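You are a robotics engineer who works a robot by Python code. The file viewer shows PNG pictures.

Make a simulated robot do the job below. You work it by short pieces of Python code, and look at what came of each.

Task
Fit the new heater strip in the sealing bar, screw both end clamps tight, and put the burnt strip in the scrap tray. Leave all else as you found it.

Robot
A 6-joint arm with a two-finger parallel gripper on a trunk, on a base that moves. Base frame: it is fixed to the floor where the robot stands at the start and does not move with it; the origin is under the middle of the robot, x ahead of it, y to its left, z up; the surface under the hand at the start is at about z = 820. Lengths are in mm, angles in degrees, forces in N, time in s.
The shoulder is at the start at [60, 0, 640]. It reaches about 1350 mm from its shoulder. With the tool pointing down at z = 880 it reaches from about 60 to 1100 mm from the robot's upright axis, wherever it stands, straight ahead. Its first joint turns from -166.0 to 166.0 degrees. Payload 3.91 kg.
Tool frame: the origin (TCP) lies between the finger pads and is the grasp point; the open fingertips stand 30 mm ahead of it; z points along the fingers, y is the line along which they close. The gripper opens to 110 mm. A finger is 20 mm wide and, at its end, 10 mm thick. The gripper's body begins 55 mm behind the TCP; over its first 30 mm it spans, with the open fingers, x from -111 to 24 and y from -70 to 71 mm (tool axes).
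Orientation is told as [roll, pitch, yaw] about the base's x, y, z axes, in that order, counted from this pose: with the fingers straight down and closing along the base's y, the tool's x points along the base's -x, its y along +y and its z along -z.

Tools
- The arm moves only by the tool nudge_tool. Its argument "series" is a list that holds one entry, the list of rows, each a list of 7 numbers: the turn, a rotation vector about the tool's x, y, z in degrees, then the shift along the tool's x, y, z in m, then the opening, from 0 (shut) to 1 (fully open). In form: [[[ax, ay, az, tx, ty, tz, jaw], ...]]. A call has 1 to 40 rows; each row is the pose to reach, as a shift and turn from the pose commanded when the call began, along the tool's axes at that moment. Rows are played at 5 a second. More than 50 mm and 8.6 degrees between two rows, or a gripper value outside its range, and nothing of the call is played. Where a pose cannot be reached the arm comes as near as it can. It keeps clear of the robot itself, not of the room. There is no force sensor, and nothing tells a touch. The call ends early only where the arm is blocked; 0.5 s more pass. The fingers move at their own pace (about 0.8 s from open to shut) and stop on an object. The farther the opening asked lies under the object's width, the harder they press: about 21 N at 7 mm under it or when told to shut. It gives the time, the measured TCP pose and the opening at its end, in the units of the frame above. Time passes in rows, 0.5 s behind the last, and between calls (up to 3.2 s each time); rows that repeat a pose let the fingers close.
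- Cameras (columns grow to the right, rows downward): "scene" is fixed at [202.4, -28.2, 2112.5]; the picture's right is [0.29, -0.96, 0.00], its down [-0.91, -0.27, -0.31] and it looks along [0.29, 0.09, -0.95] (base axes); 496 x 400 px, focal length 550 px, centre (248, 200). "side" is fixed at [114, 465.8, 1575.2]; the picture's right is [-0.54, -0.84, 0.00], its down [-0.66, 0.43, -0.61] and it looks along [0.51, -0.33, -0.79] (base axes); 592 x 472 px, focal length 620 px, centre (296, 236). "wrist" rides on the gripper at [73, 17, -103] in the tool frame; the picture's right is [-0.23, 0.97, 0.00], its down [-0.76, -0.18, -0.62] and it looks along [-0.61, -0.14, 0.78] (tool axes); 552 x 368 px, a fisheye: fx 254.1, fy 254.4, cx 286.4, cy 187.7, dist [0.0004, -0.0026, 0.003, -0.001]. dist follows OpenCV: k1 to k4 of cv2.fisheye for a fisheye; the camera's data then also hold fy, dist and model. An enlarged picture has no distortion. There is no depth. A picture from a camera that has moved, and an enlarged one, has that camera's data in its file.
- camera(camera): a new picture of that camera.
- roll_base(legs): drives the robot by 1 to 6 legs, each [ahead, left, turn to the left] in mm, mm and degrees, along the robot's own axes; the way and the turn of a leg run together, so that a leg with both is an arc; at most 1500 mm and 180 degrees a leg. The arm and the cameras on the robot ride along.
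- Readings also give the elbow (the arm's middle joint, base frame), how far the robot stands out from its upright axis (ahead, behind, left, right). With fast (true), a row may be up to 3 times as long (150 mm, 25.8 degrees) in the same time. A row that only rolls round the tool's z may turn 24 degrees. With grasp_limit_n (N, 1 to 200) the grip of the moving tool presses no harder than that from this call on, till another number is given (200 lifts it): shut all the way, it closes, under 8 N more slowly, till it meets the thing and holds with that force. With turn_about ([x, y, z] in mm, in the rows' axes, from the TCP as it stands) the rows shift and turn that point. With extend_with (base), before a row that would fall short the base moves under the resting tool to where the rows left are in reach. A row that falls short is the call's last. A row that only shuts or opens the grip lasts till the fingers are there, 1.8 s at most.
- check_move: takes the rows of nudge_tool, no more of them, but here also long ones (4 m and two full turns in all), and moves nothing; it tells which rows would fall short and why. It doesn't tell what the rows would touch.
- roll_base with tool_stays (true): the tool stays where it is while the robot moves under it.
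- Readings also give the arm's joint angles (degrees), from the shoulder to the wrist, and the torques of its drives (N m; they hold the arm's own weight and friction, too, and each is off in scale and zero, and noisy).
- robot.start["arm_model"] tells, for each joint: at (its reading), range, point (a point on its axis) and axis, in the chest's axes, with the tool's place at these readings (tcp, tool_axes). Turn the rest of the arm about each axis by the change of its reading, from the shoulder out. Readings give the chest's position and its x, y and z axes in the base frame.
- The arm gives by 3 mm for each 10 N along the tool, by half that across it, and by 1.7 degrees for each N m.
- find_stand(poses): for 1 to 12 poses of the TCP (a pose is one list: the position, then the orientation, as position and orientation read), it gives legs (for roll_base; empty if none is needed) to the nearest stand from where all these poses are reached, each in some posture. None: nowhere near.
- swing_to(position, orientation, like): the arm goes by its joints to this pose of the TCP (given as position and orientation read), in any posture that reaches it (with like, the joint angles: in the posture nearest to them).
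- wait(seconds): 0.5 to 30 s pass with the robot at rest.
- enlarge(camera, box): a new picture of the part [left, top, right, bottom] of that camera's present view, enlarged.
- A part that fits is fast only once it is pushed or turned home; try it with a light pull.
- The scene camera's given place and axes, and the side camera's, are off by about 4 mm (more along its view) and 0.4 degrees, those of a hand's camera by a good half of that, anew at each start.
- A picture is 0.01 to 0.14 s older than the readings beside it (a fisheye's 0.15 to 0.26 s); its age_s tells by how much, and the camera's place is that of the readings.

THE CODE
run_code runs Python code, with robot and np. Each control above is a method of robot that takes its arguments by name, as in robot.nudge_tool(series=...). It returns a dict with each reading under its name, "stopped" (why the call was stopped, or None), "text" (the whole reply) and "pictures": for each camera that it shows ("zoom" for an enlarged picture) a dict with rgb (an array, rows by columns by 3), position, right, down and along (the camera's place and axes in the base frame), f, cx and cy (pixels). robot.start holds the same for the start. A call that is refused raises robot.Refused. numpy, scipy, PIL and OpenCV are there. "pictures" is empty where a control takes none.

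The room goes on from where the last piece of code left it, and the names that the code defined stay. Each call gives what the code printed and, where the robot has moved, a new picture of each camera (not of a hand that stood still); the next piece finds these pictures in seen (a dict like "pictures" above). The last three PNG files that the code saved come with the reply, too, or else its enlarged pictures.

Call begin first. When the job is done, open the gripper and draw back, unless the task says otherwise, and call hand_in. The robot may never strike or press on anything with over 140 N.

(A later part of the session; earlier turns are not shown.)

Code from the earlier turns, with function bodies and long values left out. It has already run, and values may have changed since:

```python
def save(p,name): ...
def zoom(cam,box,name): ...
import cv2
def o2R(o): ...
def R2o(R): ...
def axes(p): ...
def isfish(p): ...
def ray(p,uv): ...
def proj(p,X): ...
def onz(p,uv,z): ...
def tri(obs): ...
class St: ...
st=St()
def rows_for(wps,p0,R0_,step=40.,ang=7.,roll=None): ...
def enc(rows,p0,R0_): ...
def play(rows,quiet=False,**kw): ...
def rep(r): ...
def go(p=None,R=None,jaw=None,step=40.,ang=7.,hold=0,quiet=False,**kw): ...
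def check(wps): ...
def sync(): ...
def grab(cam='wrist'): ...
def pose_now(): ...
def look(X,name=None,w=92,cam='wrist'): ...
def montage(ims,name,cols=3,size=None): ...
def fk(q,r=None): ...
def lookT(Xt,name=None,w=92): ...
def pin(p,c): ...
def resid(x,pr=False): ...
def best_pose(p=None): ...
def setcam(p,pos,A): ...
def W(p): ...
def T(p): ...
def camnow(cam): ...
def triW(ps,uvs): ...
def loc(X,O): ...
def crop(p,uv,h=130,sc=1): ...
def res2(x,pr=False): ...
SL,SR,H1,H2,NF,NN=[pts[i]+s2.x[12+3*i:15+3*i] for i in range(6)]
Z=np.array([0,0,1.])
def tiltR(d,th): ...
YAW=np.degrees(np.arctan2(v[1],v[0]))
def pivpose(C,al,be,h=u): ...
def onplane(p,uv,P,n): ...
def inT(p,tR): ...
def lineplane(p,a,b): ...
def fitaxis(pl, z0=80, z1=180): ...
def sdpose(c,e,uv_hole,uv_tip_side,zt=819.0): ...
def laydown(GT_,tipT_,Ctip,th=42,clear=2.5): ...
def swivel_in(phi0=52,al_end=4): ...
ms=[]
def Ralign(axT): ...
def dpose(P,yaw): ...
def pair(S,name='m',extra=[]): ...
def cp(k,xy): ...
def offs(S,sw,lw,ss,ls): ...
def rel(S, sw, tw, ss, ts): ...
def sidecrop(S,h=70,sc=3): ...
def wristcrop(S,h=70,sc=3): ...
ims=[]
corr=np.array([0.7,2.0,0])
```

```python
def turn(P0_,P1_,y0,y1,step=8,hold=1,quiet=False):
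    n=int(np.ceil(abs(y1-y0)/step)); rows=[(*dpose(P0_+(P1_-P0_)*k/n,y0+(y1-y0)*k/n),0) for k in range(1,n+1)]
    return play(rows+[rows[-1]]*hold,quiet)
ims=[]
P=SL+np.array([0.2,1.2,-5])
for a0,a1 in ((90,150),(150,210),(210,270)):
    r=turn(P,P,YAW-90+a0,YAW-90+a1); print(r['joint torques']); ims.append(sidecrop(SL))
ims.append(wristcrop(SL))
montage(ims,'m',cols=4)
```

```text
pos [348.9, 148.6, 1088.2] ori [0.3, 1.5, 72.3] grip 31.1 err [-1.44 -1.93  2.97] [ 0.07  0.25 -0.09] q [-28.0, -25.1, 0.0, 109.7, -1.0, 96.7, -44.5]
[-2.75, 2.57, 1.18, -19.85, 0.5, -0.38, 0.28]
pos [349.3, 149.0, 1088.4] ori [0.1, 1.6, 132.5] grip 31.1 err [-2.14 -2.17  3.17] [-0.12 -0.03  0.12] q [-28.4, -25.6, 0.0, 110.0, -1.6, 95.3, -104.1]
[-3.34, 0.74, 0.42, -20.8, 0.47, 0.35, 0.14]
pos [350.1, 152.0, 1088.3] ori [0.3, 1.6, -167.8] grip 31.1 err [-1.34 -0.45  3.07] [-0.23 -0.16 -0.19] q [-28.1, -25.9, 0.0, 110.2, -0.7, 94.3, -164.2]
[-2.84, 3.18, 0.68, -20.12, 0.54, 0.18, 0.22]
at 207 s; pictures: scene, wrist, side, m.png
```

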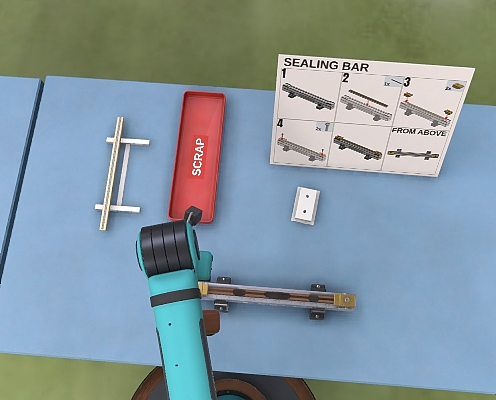

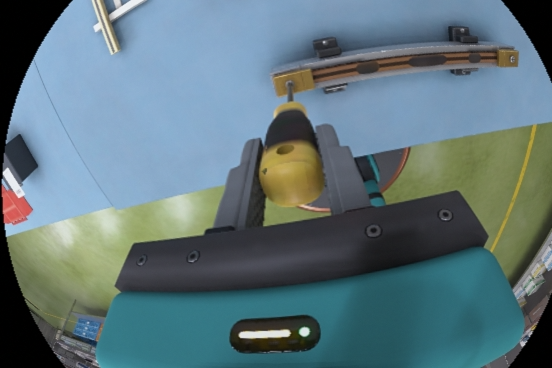

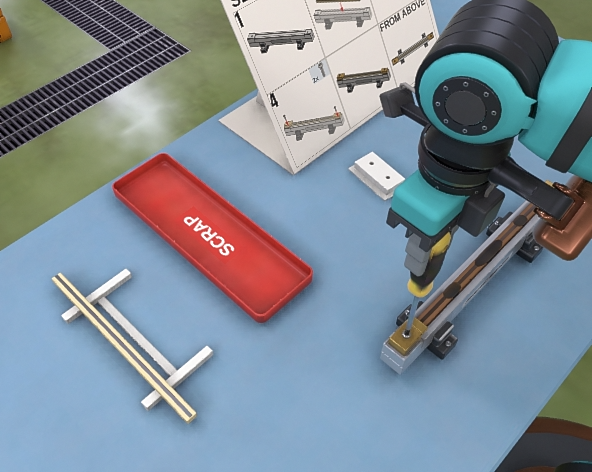

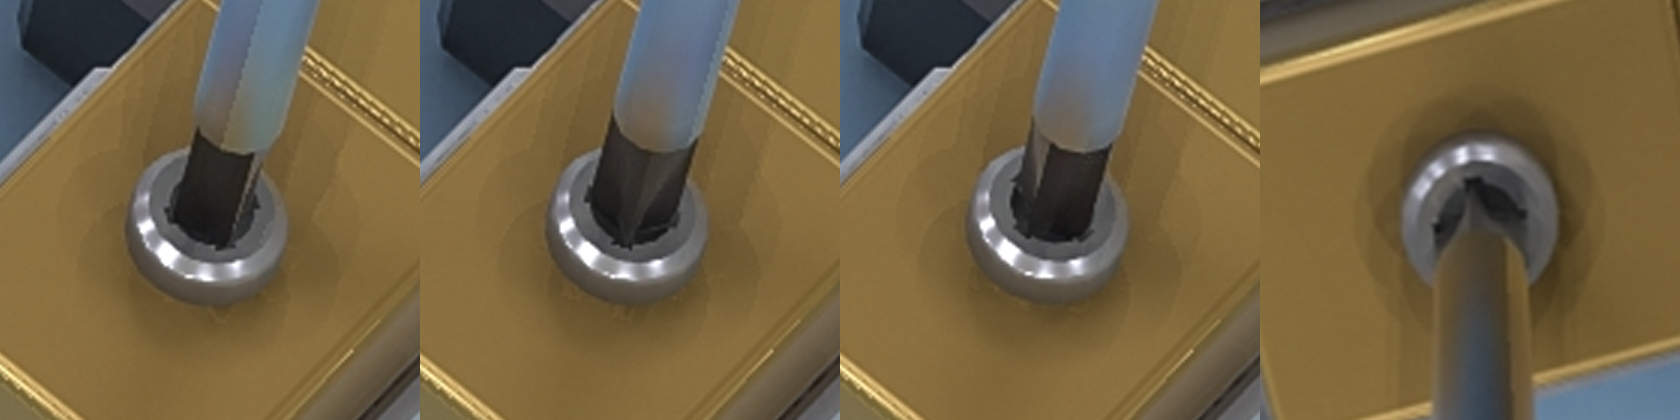

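```python
rise=0.7
Pin=SL+np.array([0.6,1.6,0])
go(*dpose(P+[0,0,13],YAW+180),step=3,quiet=True)
turn(P+[0,0,13],Pin+[0,0,8],YAW+180,YAW-95,step=8,quiet=True)
go(*dpose(Pin+[0,0,4+rise],YAW-95),step=2,hold=2)
pair(SL)
```

```text
pos [349.6, 151.6, 1096.7] ori [0.1, 1.7, -82.3] grip 31.1 err [-0.59 -1.76  1.77] [ 0.22 -0.03  0.32] q [-26.9, -25.7, 0.0, 109.2, 1.7, 95.8, 109.4]
at 217 s; pictures: scene, wrist, side, m.png
```

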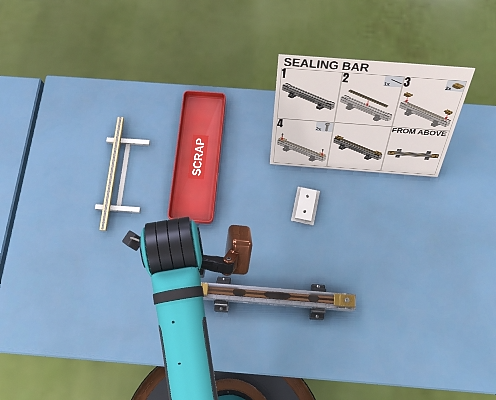

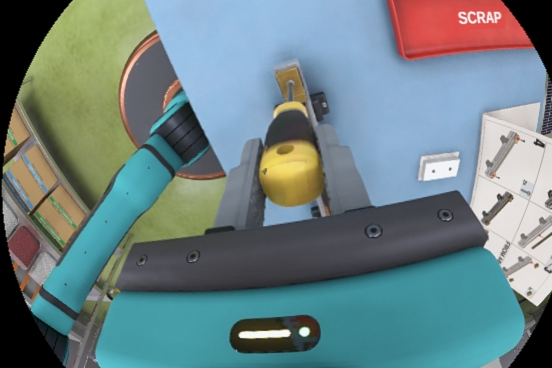

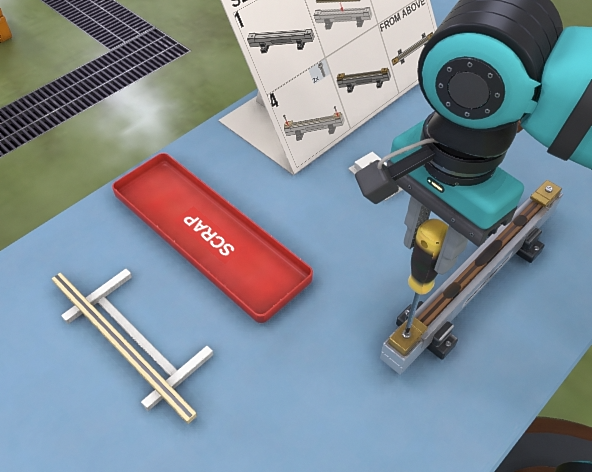

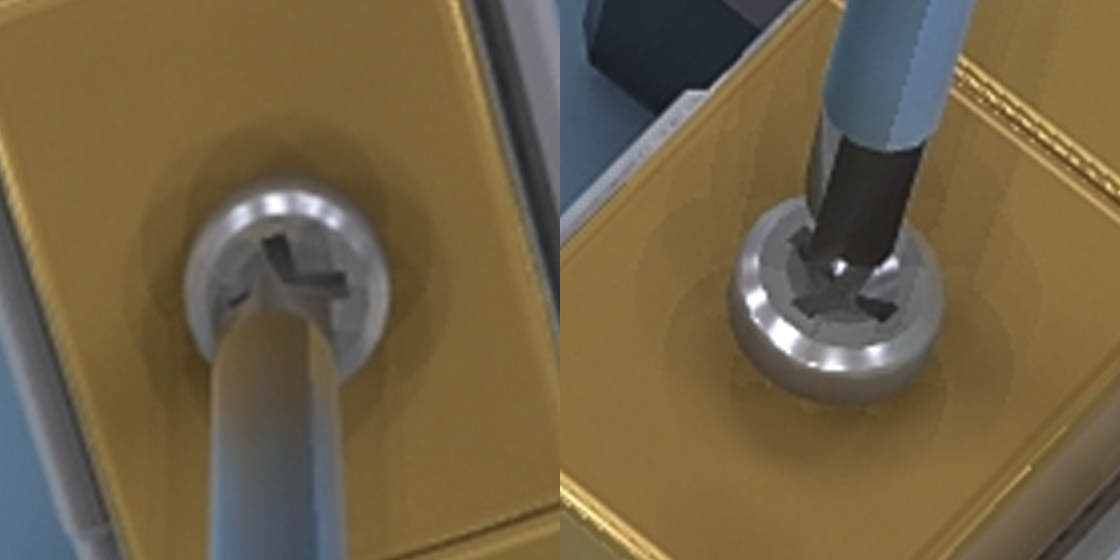

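```python
def sideimg(S):
    e=look(S+[0,0,5],w=98,cam='side'); uv=np.round(proj(W(e),S)); return crop(e,uv,70,3),e
def pxmm(S,e): return (proj(W(e),S+Z)-proj(W(e),S))*3
class Trk:
    def __init__(s,S,im,c,r):
        s.S=S; s.c=c; s.r=r; R_=int(r)+6
        s.t=im[c[1]-R_:c[1]+R_,c[0]-R_:c[0]+R_,2].astype(np.float32); yy,xx=np.mgrid[-R_:R_,-R_:R_]; rr=np.hypot(xx,yy/0.9)
        s.m=((rr>0.62*r)&(rr<r+4)&((yy>0.05*r)|(xx<-0.7*r))).astype(np.float32); s.R=R_
    def __call__(s,im,e):
        m=cv2.matchTemplate(im[:,:,2].astype(np.float32),s.t,cv2.TM_CCOEFF_NORMED,mask=s.m); m[~np.isfinite(m)]=0
        y,x=np.unravel_index(np.argmax(m),m.shape); dxy=np.array([x+s.R-s.c[0],y+s.R-s.c[1]]); k=pxmm(s.S,e)
        return round(float(dxy@k/(k@k)),2),round(float((dxy[0]*k[1]-dxy[1]*k[0])/np.linalg.norm(k)/14),2),round(float(m.max()),2)
im0,e=sideimg(SL); trkL=Trk(SL,im0,(208,216),80); print(trkL(im0,e),pxmm(SL,e))
def stroke(S,cin,cturn,rise,y0,y1,drise,press=5,trk=None,lift=8,back=True):
    Pi=S+np.array([cin[0],cin[1],rise]); Pt=S+np.array([cturn[0],cturn[1],rise])
    sg=np.sign(y1-y0)
    go(*dpose(Pi+[0,0,3.5],y0),step=3,quiet=True); go(*dpose(Pi+[0,0,-press+1],y0),step=1.5,quiet=True)
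    turn(Pi+[0,0,-press+1],Pt+[0,0,-press],y0,y0+sg*40,step=5,hold=0,quiet=True)
    r=turn(Pt+[0,0,-press],Pt+[0,0,-press+drise],y0+sg*40,y1,step=8,quiet=True)
    a,e=sideimg(S); info=[r['joint torques'][3],r['joint torques'][6],r['grip_width'],np.round(np.array(r['position'])-st.p,1),trk(a,e) if trk else None]
    b=None
    if back:
        go(*dpose(Pt+[0,0,lift+drise],y1),step=3,quiet=True)
        turn(Pt+[0,0,lift+drise],Pi+[0,0,lift+drise],y1,y0,step=8,hold=0,quiet=True)
        go(*dpose(Pi+[0,0,4+drise],y0),step=2,hold=1,quiet=True)
        b,e=sideimg(S); info.append(trk(b,e) if trk else None)
    print('rise',round(rise+drise,2),info)
    return a,b,info
A_=[];B_=[]
for k in range(3):
    a,b,info=stroke(SL,(1.0,1.7),(0.4,1.5),rise,YAW-94,YAW+180,0.7,trk=trkL); rise+=0.7; A_.append(a); B_.append(b)
montage(A_+B_,'m',cols=3,size=320)
```

```text
(0.0, -0.0, 1.0) [ 2.05 -7.13]
rise 1.4 [-15.56, 0.23, 31.1, array([-1.2, -0.5,  4.9]), (0.68, 0.03, 0.98), (0.68, 0.03, 0.98)]
rise 2.1 [-17.79, 0.29, 31.1, array([-1.3, -0.2,  4.7]), (1.54, 0.01, 0.98), (1.41, -0.01, 0.85)]
rise 2.8 [-18.4, 0.23, 31.1, array([ 0.4, -1.2,  4.6]), (2.22, 0.04, 0.98), (2.26, -0.03, 0.83)]
at 278 s; pictures: scene, wrist, side, m.png
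```

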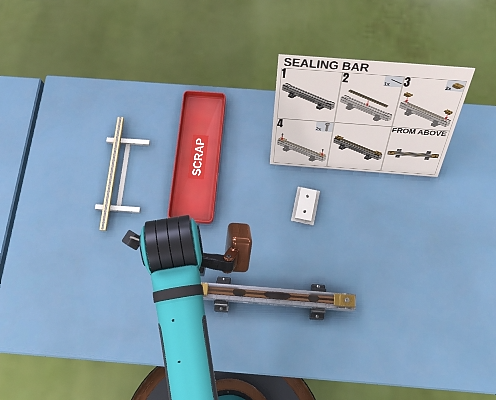

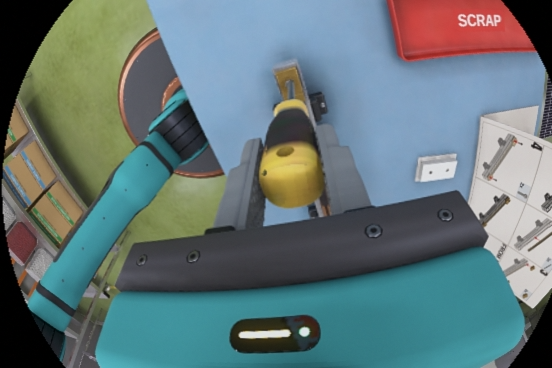

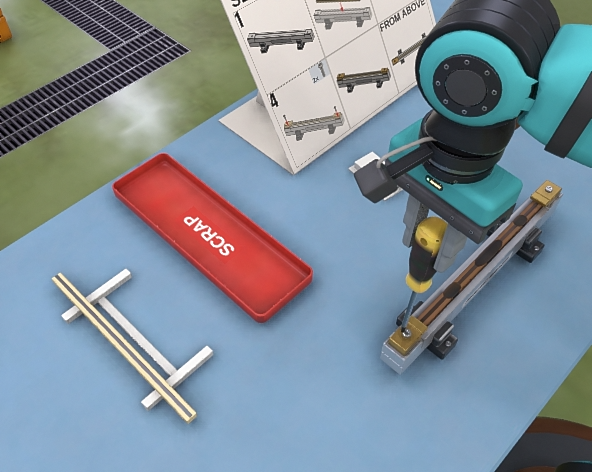

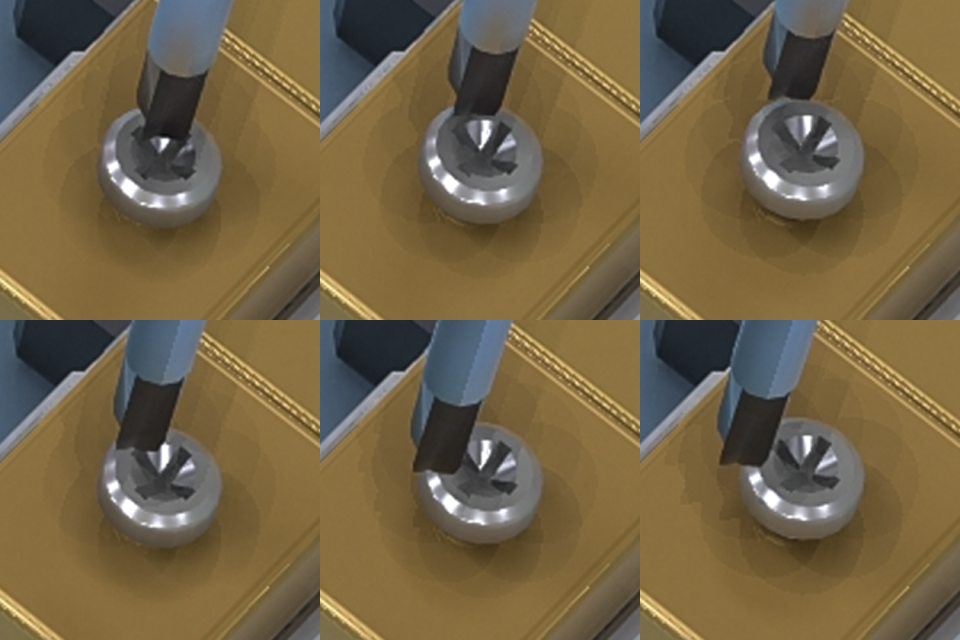

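```python
go(*dpose(SL+np.array([1.0,1.7,rise+10]),YAW-90),step=2,hold=1)
c=lookT([0,0,150],w=92); c2=lookT([0,0,50],w=150)
ms2=[]
go([450,120,1110],[0,0,YAW-90],quiet=True)
for yw in (-90,0,90):
    go([450,120,1090],[0,0,YAW+yw],hold=2,quiet=True)
    t,R=pose_now()
    e=look(t+R@[0,0,140],w=98,cam='side'); c=lookT([0,0,150],w=92); ms2.append((e,c))
montage([m[0]['rgb'][:,146:446] for m in ms2]+[ms2[0][1]['rgb'][100:,126:426],c2['rgb'][80:,126:426]],'m',cols=5)
```

```text
pos [350.8, 151.1, 1102.8] ori [-0.2, 1.7, -77.6] grip 31.0 err [ 0.31 -2.3  -0.23] [0.16 0.28 0.03] q [-26.6, -25.3, 0.0, 108.3, 1.7, 96.6, 104.4]
at 287 s; pictures: scene, wrist, side, m.png
```

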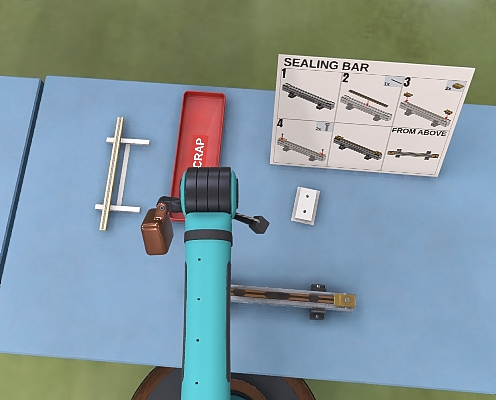

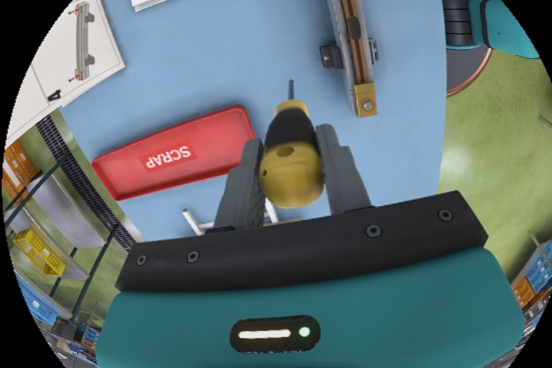

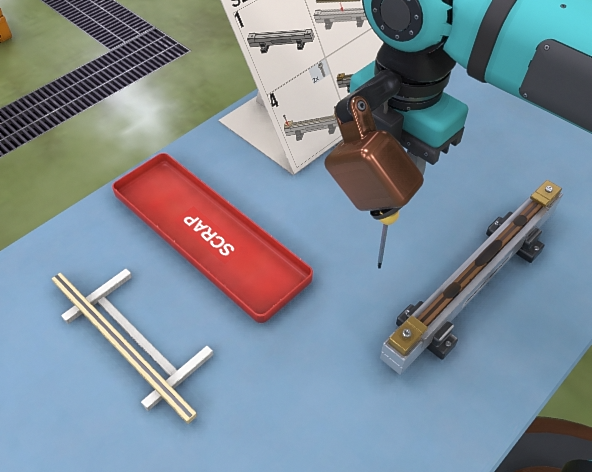

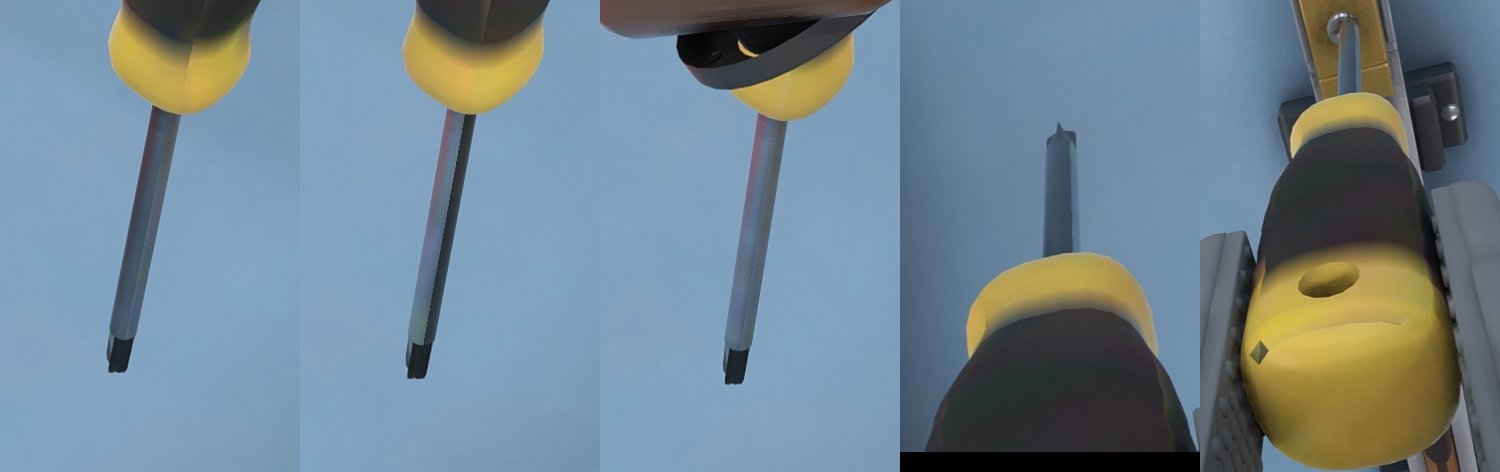

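```python
ps=[inT(e,best_pose(c)) for e,c in ms2]
tp=[(263,370),(263,376),(281,382)]; cl=[(313,112),(308,114),(319,120)]
X,er=tri(list(zip(ps,tp))); print(X,er)
pl=[lineplane(p,a,b) for p,a,b in zip(ps,tp,cl)]+[lineplane(T(ms2[0][1]),(288,250),(288,355))]
A0,A1=fitaxis(pl,100,192); print(np.degrees((A1-A0)[:2]/92))
print('wrist old/new',onz(T(ms[0][1]),(279,250),190),onz(T(ms2[0][1]),(286,222),190),ms[0][1]['cx'],ms2[0][1]['cx'],ms[0][1]['cy'],ms2[0][1]['cy'])
tipT=np.array([A1[0],A1[1],192.3]); axT=(A1-A0)/np.linalg.norm(A1-A0)
rise=3.0
go(*dpose(SL+[0,0,30],YAW-90),quiet=True)
corr=np.array([0.8,1.6,0])
go(*dpose(SL+corr+[0,0,rise+3.5],YAW-90),step=8,hold=2)
pair(SL+[0,0,rise])
```

```text
[ -0.76   2.39 190.87] [0.33 0.34 0.49]
100 [-1.15  1.22] [ 0.23  0.04  0.19 -0.07]
192 [-0.61  2.53] [-0.49 -0.25 -0.22  0.38]
[0.34 0.82]
wrist old/new [ -4.35   0.19 190.  ] [  0.54   2.73 190.  ] 259.7 259.7 849.6 849.6
pos [350.1, 153.5, 1095.6] ori [-0.7, 0.1, -77.5] grip 31.0 err [-0.67 -0.45 -0.84] [ 0.45 -0.02  0.12] q [-27.8, -25.0, 0.0, 108.8, 0.1, 96.9, 105.3]
at 294 s; pictures: scene, wrist, side, m.png
```

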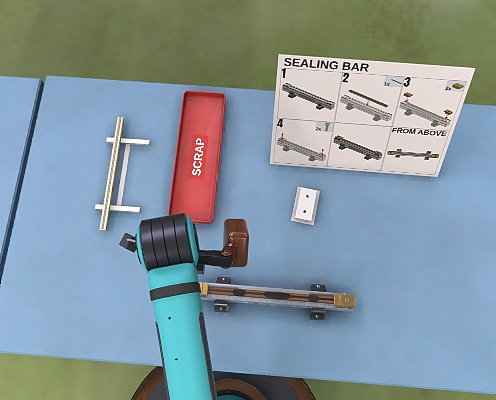

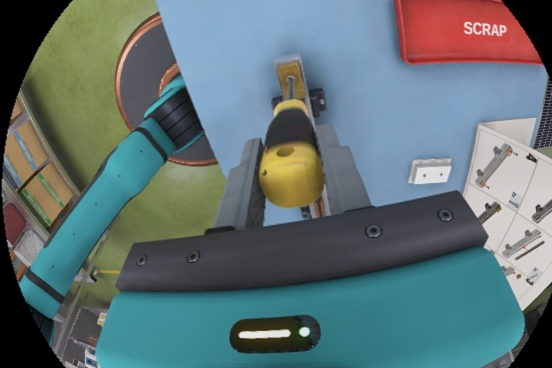

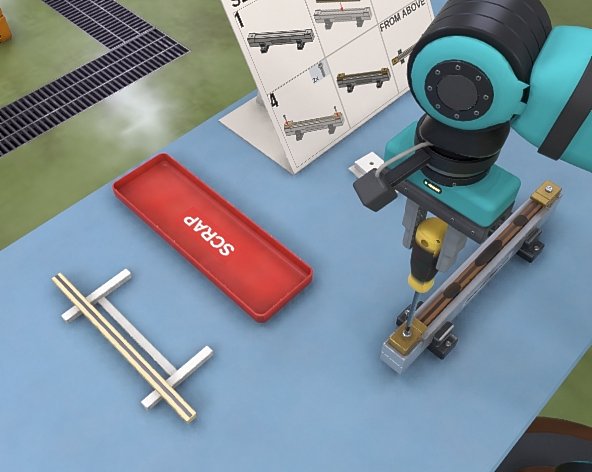

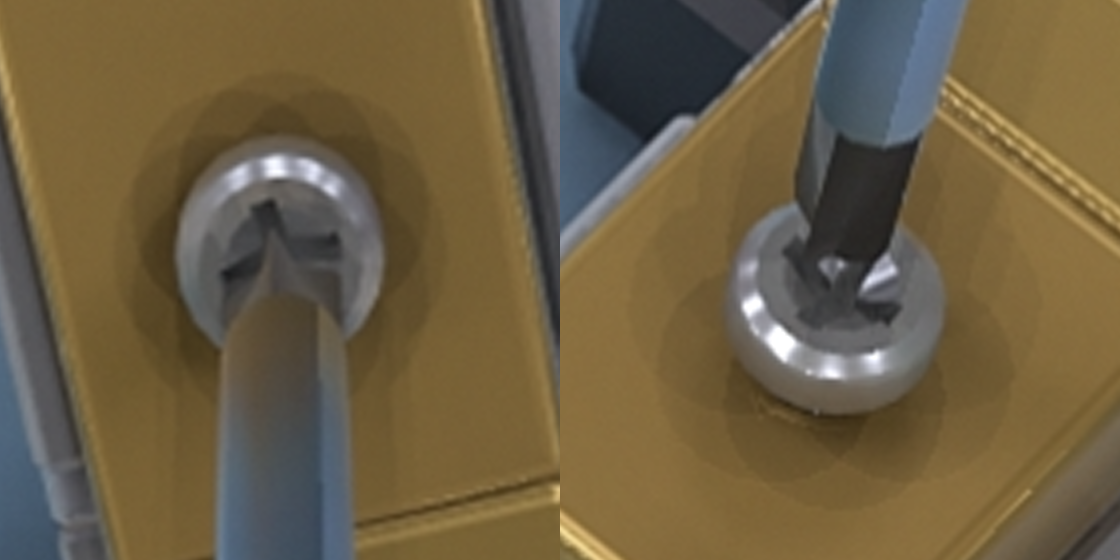

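```python
corr=np.array([0.6,0.7,0]); S=SL+[0,0,rise]; ims=[];ims2=[]
for dz in (2.5,0,-2,-4.5):
    r=go(*dpose(S+corr+[0,0,dz],YAW-90),step=1.5,hold=2); print(r['joint torques']); ims.append(sidecrop(S)); ims2.append(wristcrop(S))
montage(ims+ims2,'m',cols=4)
```

```text
pos [349.4, 151.3, 1094.6] ori [-0.7, 0.1, -77.5] grip 31.0 err [-1.17 -1.75 -0.84] [ 0.45 -0.02  0.12] q [-27.6, -25.2, 0.0, 109.0, 0.1, 96.9, 105.2]
[-2.46, -0.94, 0.48, -23.97, 0.14, 0.25, 0.18]
pos [349.6, 153.1, 1092.9] ori [-0.7, 0.1, -77.5] grip 31.0 err [-0.97  0.05 -0.04] [ 0.45 -0.02  0.12] q [-27.7, -25.2, 0.0, 109.3, 0.1, 96.6, 105.3]
[-4.31, -1.01, 0.97, -24.61, 0.18, 0.21, 0.27]
pos [349.1, 151.7, 1091.7] ori [-0.7, 0.1, -77.5] grip 31.0 err [-1.47 -1.35  0.76] [ 0.45 -0.02  0.12] q [-27.7, -25.2, 0.0, 109.4, 0.1, 96.5, 105.2]
[-3.19, -1.25, 1.04, -24.04, 0.25, 0.25, 0.16]
pos [350.1, 150.1, 1091.0] ori [-0.5, 0.1, -77.4] grip 31.0 err [-0.47 -2.95  2.56] [ 0.5  -0.22  0.22] q [-27.6, -25.4, 0.0, 109.7, 0.2, 96.2, 105.1]
[-2.89, 0.58, 0.33, -22.11, 0.07, 0.49, 0.19]
at 297 s; pictures: scene, wrist, side, m.png
```

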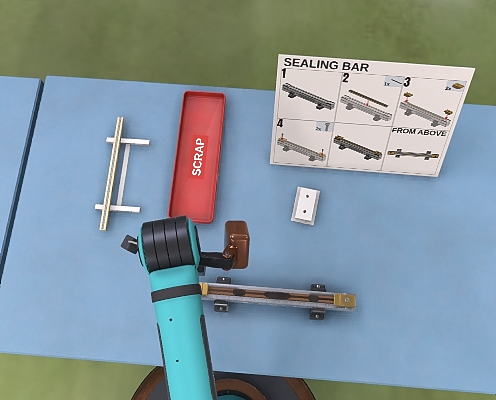

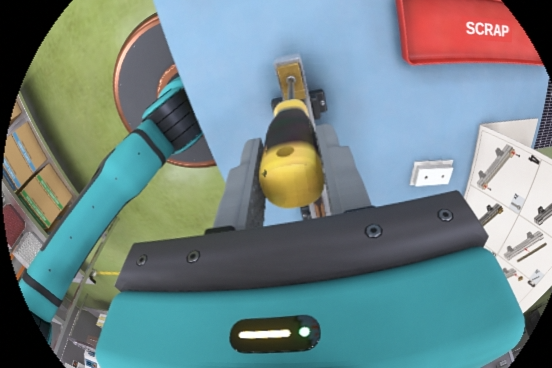

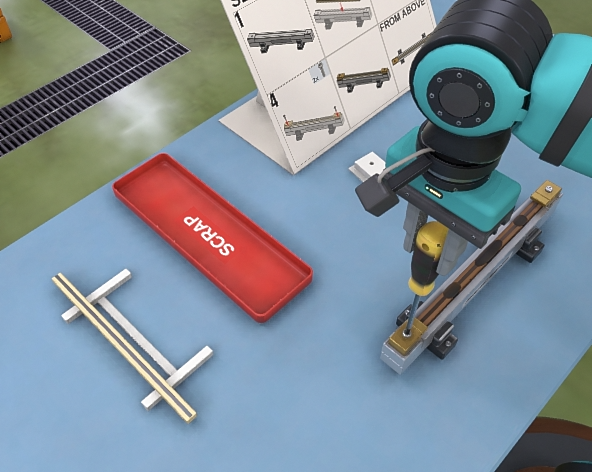

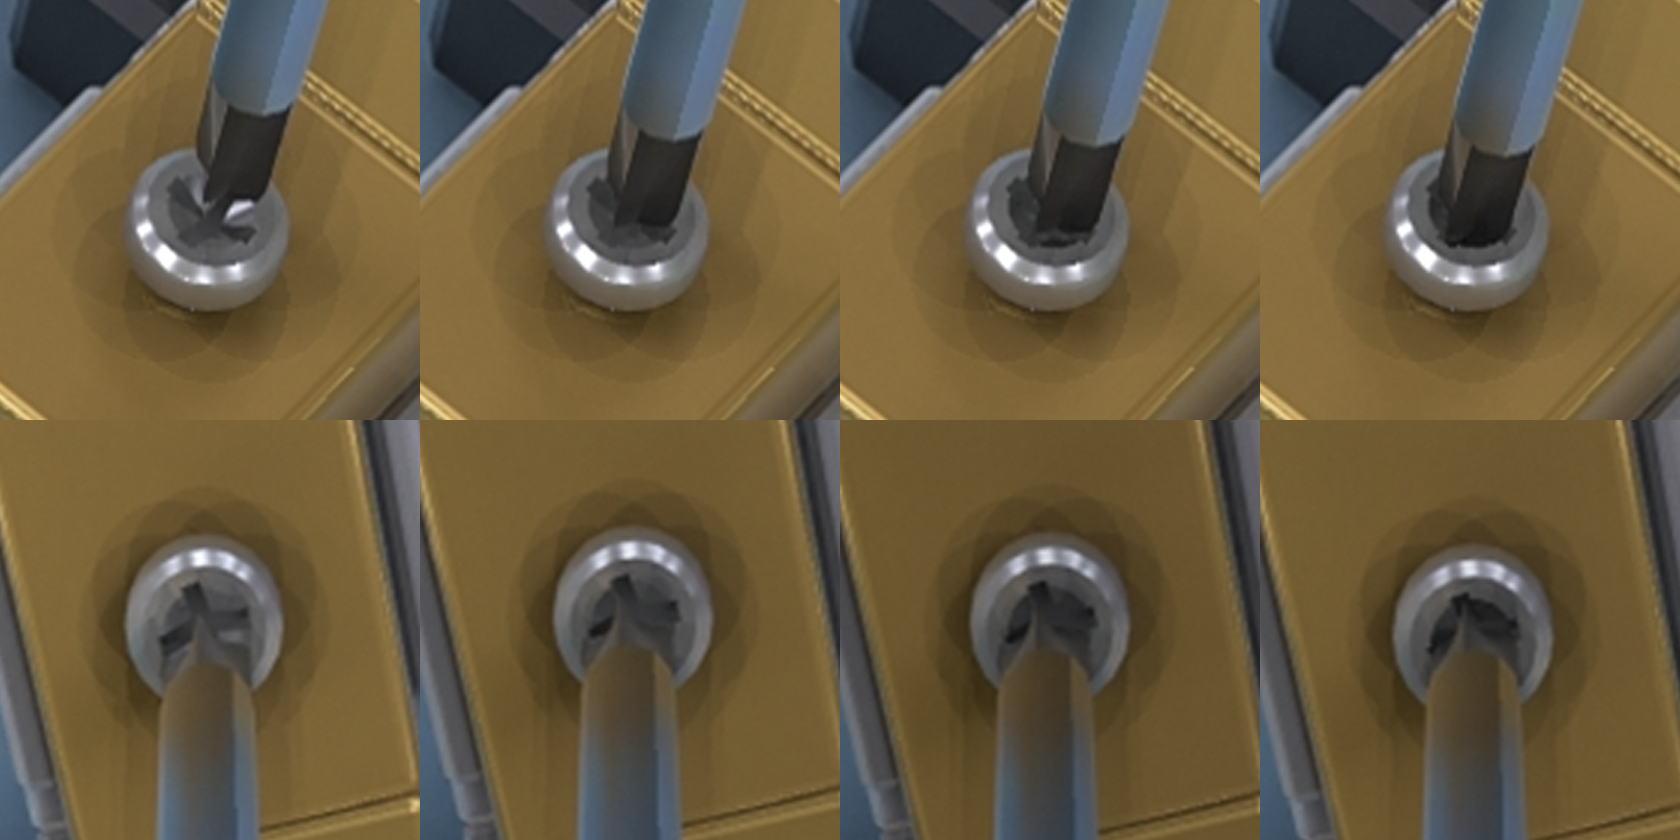

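```python
def darkc(im,c=(208,220)):
    g=im.astype(float).max(2); yy,xx=np.mgrid[:im.shape[0],:im.shape[1]]
    m=(g<85)&(np.hypot(xx-c[0]-15,yy-c[1]+35)<95)&~((xx<140)&(yy<130))
    return np.array([xx[m].mean()-c[0],yy[m].mean()-c[1]]).round(0),int(m.sum())
print([darkc(i) for i in ims])
ims=[]; P=S+np.array([0.5,0.9,-5])
for k in range(6):
    r=turn(P,P+[0,0,0.125],YAW-90+45*k,YAW-45+45*k,step=7.5,quiet=True); P=P+[0,0,0.125]; S=S+[0,0,0.125]
    im=sidecrop(S); ims.append(im); print(r['joint torques'],np.array(r['position'])-st.p,darkc(im))
montage(ims,'m',cols=6,size=280); rise+=0.75
```

```text
[(array([ 19., -49.]), 10351), (array([ 13., -36.]), 11333), (array([ 14., -35.]), 11697), (array([  9., -34.]), 11108)]
[-3.11, 1.62, 0.76, -21.6, 0.3, -0.08, 0.18] [-0.28  0.18  1.93] (array([  9., -37.]), 11222)
[-3.06, 1.05, 1.45, -21.81, 0.47, 0.0, 0.22] [-0.79 -1.73  2.11] (array([ 11., -25.]), 9968)
[-2.7, 1.8, 0.53, -22.14, 0.62, 0.06, 0.27] [ 0.08 -1.25  1.68] (array([  5., -21.]), 9214)
[-2.69, 2.5, 0.33, -19.98, 0.51, 0.32, 0.3] [ 0.4  -0.96  1.56] (array([  8., -20.]), 8795)
[-3.18, 1.18, 1.02, -21.88, 0.5, 0.34, 0.29] [ 0.41 -0.59  1.83] (array([  6., -22.]), 9116)
[-3.46, 2.47, 0.79, -19.65, 0.5, 0.64, 0.31] [-0.48 -1.27  2.11] (array([ 10., -16.]), 8930)
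at 309 s; pictures: scene, wrist, side, m.png
```

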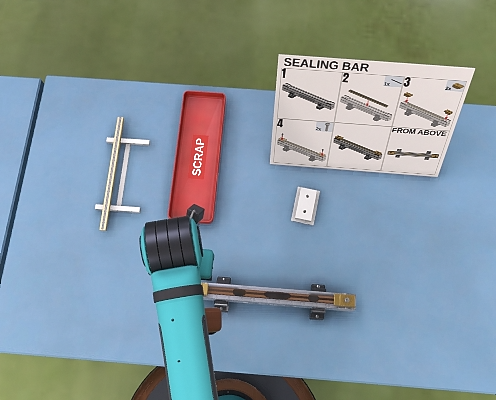

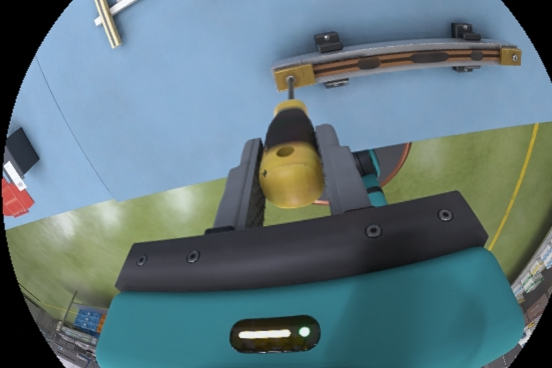

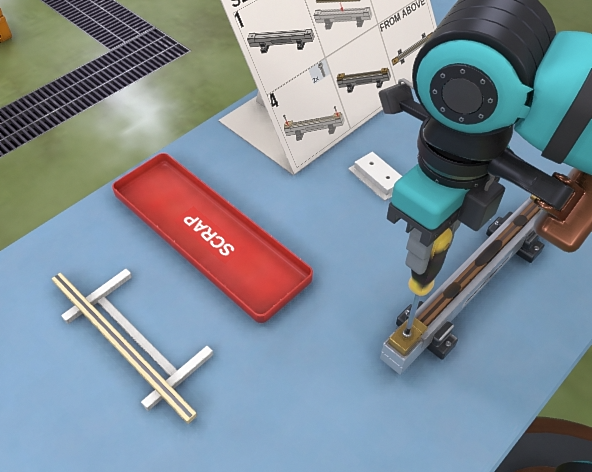

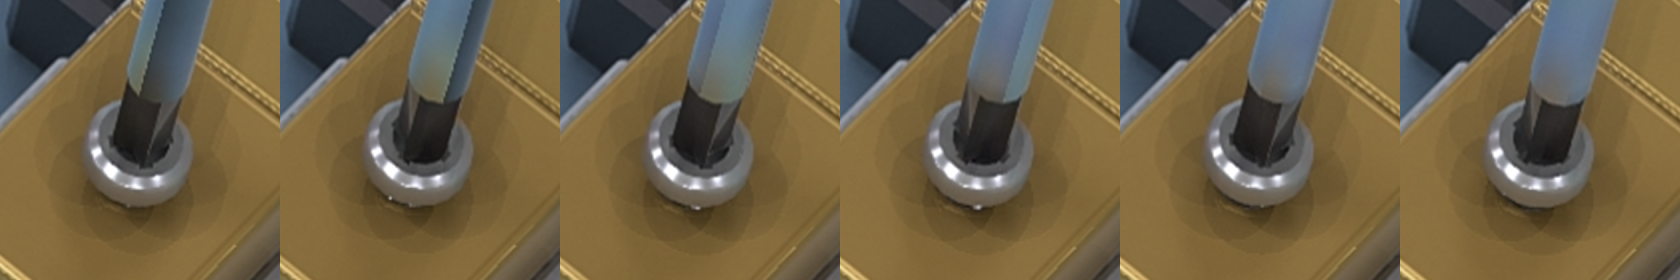

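```python
def backswing(S,cturn,cin,y1,y0,hover=2.0,lift=8):
    Pt=S+np.array([cturn[0],cturn[1],0]); Pi=S+np.array([cin[0],cin[1],0])
    go(*dpose(Pt+[0,0,lift],y1),step=3,quiet=True)
    turn(Pt+[0,0,lift],Pi+[0,0,lift],y1,y0,step=8,hold=0,quiet=True)
    go(*dpose(Pi+[0,0,hover],y0),step=2,hold=1,quiet=True)
S=SL+[0,0,rise]; corr=np.array([0.7,1.2,0])
backswing(S,(0.5,0.9),corr,YAW+180,YAW-92)
i0,e=sideimg(SL); w0=wristcrop(S); print(trkL(i0,e))
r=go(*dpose(S+corr+[0,0,-4.5],YAW-92),step=1.5,hold=2)
i1,e=sideimg(SL); w1=wristcrop(S); print(trkL(i1,e))
montage([i0,w0,i1,w1],'m',cols=4)
```

```text
(2.94, 0.0, 0.98)
pos [350.2, 153.1, 1091.4] ori [-0.8, -0.2, -79.4] grip 31.0 err [-0.53 -0.45  2.21] [0.14 0.01 0.22] q [-27.9, -25.0, 0.0, 109.4, 0.0, 96.6, 107.3]
(2.94, 0.0, 0.98)
at 320 s; pictures: scene, wrist, side, m.png
```

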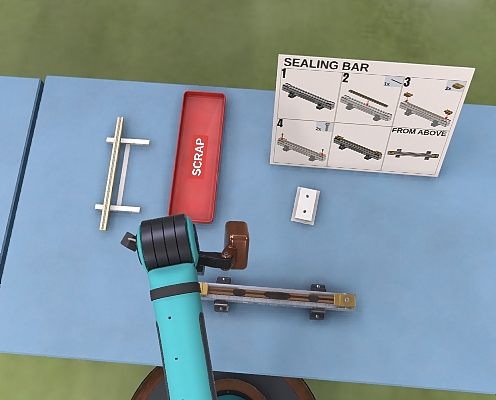

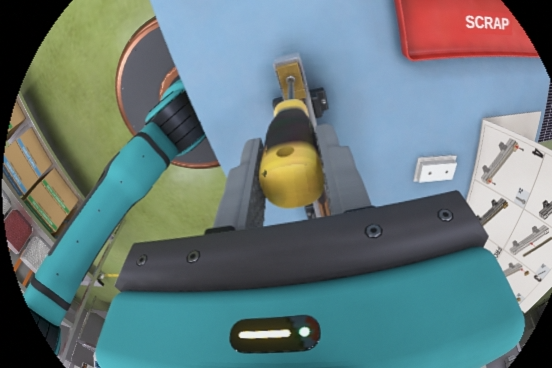

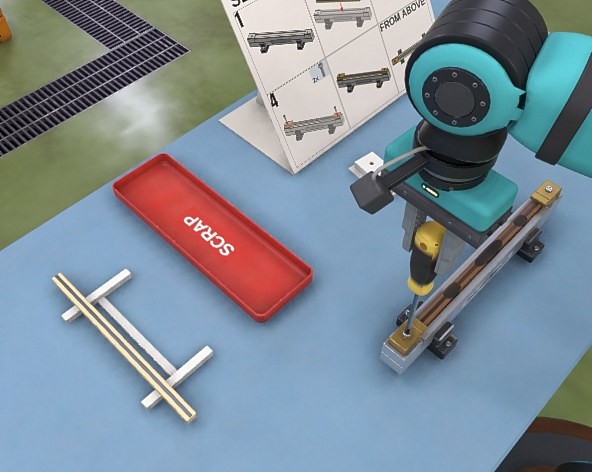

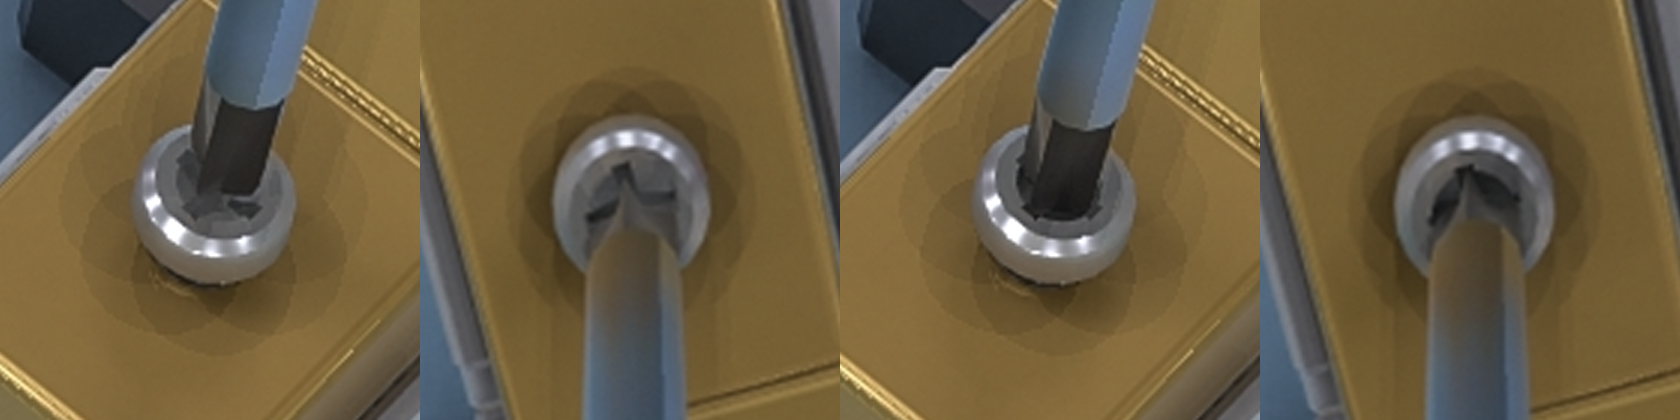

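```python
class Tm:
    def __init__(s,im,c,hw,hh,mask=None,ch=None):
        s.ch=ch; s.t=s.pre(im)[c[1]-hh:c[1]+hh,c[0]-hw:c[0]+hw]; s.h=np.array([hw,hh]); s.m=mask
    def pre(s,im): return (im[:,:,s.ch] if s.ch is not None else im).astype(np.float32)
    def __call__(s,im):
        m=cv2.matchTemplate(s.pre(im),s.t,cv2.TM_CCOEFF_NORMED,mask=s.m) if s.m is not None else cv2.matchTemplate(s.pre(im),s.t,cv2.TM_CCOEFF_NORMED)
        m[~np.isfinite(m)]=0; y,x=np.unravel_index(np.argmax(m),m.shape); return np.array([x,y])+s.h,float(m.max())
def headT(im,c,r):
    R_=int(r)+6; yy,xx=np.mgrid[-R_:R_,-R_:R_]; rr=np.hypot(xx,yy/0.9)
    return Tm(im,c,R_,R_,((rr>0.62*r)&(rr<r+4)&((yy>0.05*r)|(xx<-0.7*r))).astype(np.float32),2)
class Seat:
    def __init__(s,S0,im,hc,hr,bc,bw,rise0):
        s.S0=S0; s.h=headT(im,hc,hr); s.b=Tm(im,bc,bw,int(bw*0.7),None,2); s.ref=np.array(bc)-np.array(hc); s.hc=np.array(hc); s.rise0=rise0
    def __call__(s,im=None):
        if im is None: im,s.e=sideimg(s.S0)
        h,qh=s.h(im); b,qb=s.b(im); k=pxmm(s.S0,s.e)
        return dict(im=im,d=b-h-s.ref,rise=round(float(s.rise0+(h-s.hc)@k/(k@k)),2),q=(round(qh,2),round(qb,2)))
seatL=Seat(SL,i1,(214,195),80,(243,122),46,rise); seatL.e=e
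for im in (i0,i1): o=seatL(im); print(o['d'],o['rise'],o['q'])
def stroke2(S0,seat,rise,cin,cturn,y0,y1,press=5,seated=False,back=True,pitch=1.0):
    S=S0+[0,0,rise]; Pi=S+np.array([cin[0],cin[1],0]); Pt=S+np.array([cturn[0],cturn[1],0]); sg=np.sign(y1-y0); dr=(y1-y0)/360*pitch
    if not seated: go(*dpose(Pi+[0,0,-4.5],y0),step=1.5,hold=1,quiet=True)
    o1=seat()
    if np.abs(o1['d']).max()>7: print('NOT SEATED',o1['d'],o1['q'],o1['rise']); return False,[o1['im']],o1['rise']
    r=turn(Pt+[0,0,-press],Pt+[0,0,-press+dr],y0,y1,step=7.5,quiet=True)
    o2=seat(); ims=[o1['im'],o2['im']]; o3=o2
    if back:
        backswing(S+[0,0,dr],cturn,cin,y1,y0); o3=seat(); ims.append(o3['im'])
    print('seat',o1['d'],o1['rise'],'| end',o2['d'],o2['rise'],o2['q'],'t7',r['joint torques'][6],'t4',r['joint torques'][3],'| hover',o3['d'],o3['rise'],o3['q'])
    return np.abs(o2['d']).max()<=9,ims,o3['rise']
allim=[]
for k in range(3):
    ok,ims,nr=stroke2(SL,seatL,rise,corr,(0.5,0.9),YAW-92,YAW+180,seated=(k==0)); allim+=ims
    if not ok or nr-rise<0.4: rise=nr; break
    rise=nr
montage(allim,'m',cols=6,size=280); print(rise)
```

```text
[  8 -21] 3.75 (1.0, 0.98)
[0 0] 3.75 (1.0, 1.0)
seat [0 0] 3.75 | end [ 1 -5] 3.45 (0.99, 0.91) t7 0.2 t4 -22.6 | hover [ 13 -48] 3.56 (0.99, 0.96)
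3.56
at 338 s; pictures: scene, wrist, side, m.png
```

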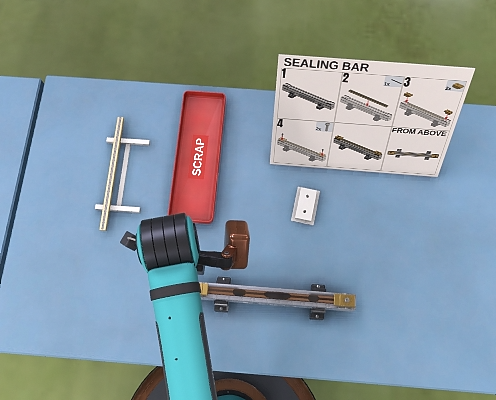

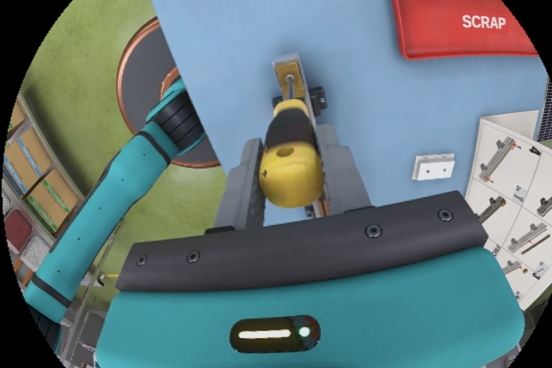

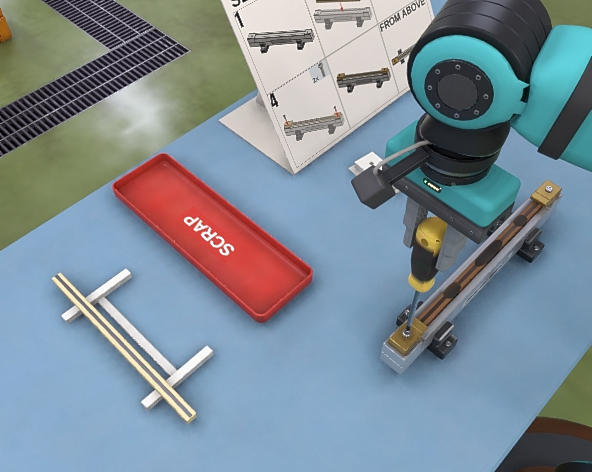

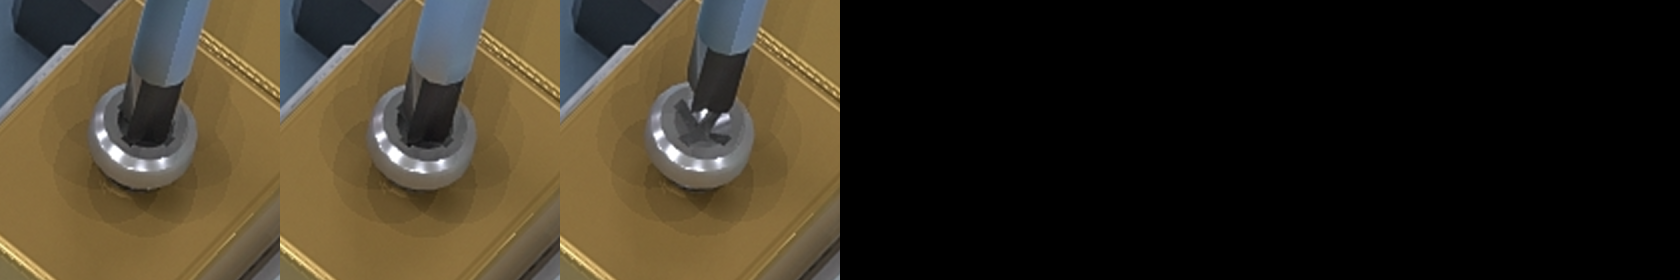

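```python
riseL=3.55
go(*dpose(SL+[0,0,45],YAW-92),step=10,quiet=True)
go(*dpose(SR+[0,0,45],YAW-92),quiet=True)
go(*dpose(SR+[0,0,25],YAW-180),quiet=True)
corrR=np.array([0.3,0.,0])
go(*dpose(SR+corrR+[0,0,4],YAW-180),step=8,hold=2)
pair(SR)
```

```text
pos [424.2, -178.5, 1094.4] ori [-1.0, -0.2, -167.6] grip 31.0 err [ 0.06 -1.45 -0.55] [ 0.21 -0.1   0.02] q [26.4, -17.8, 0.0, 104.0, 0.6, 94.6, 141.3]
at 347 s; pictures: scene, wrist, side, m.png
```

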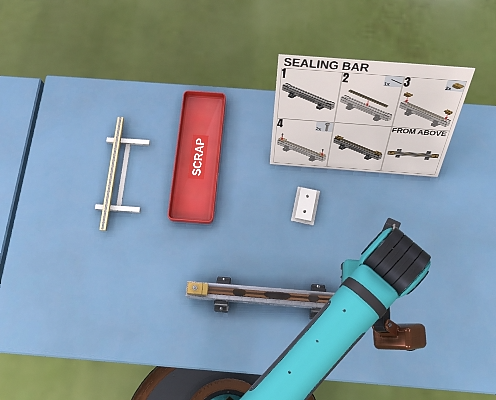

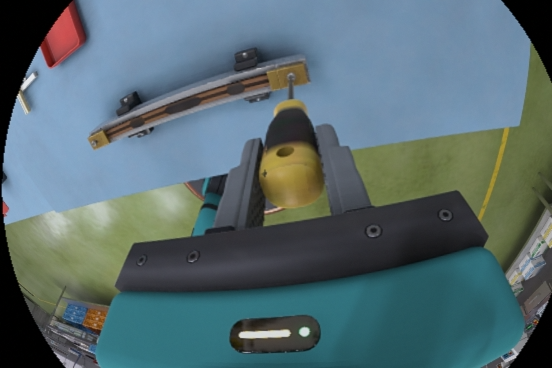

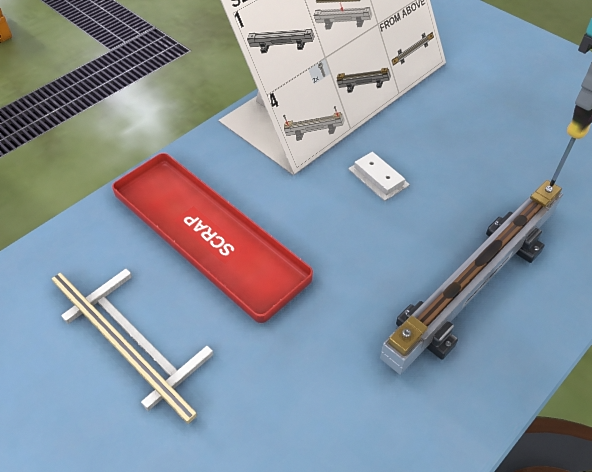

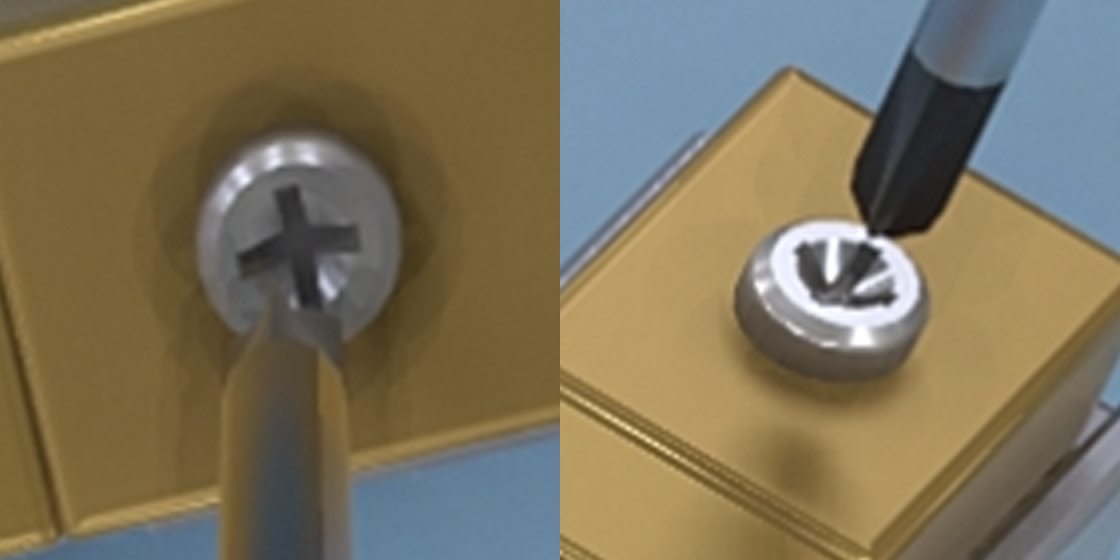

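```python
dd,er=rel(SR,(299,252),(284,330),(285,272),(333,228)); print(dd,er)
print(offs(SR,(299,252),[(285,400),(286,550)],(285,272),[(398,70),(427,0)]))
corrR=corrR-np.array([dd[0],dd[1],0])
go(*dpose(SR+corrR+[0,0,2.5],YAW-180),step=8,hold=2)
pair(SR)
```

```text
[-2.04  0.83  6.31] [0.1 0.1]
n [[-0.    1.  ]
 [-0.89 -0.46]] b [0.78 1.55]
[-2.16  0.77]
pos [425.7, -178.2, 1091.7] ori [-1.0, -0.2, -167.6] grip 31.0 err [-0.49 -0.32 -1.75] [ 0.21 -0.1   0.02] q [26.4, -17.6, 0.0, 104.0, 0.6, 94.4, 141.3]
at 347 s; pictures: scene, wrist, side, m.png
```

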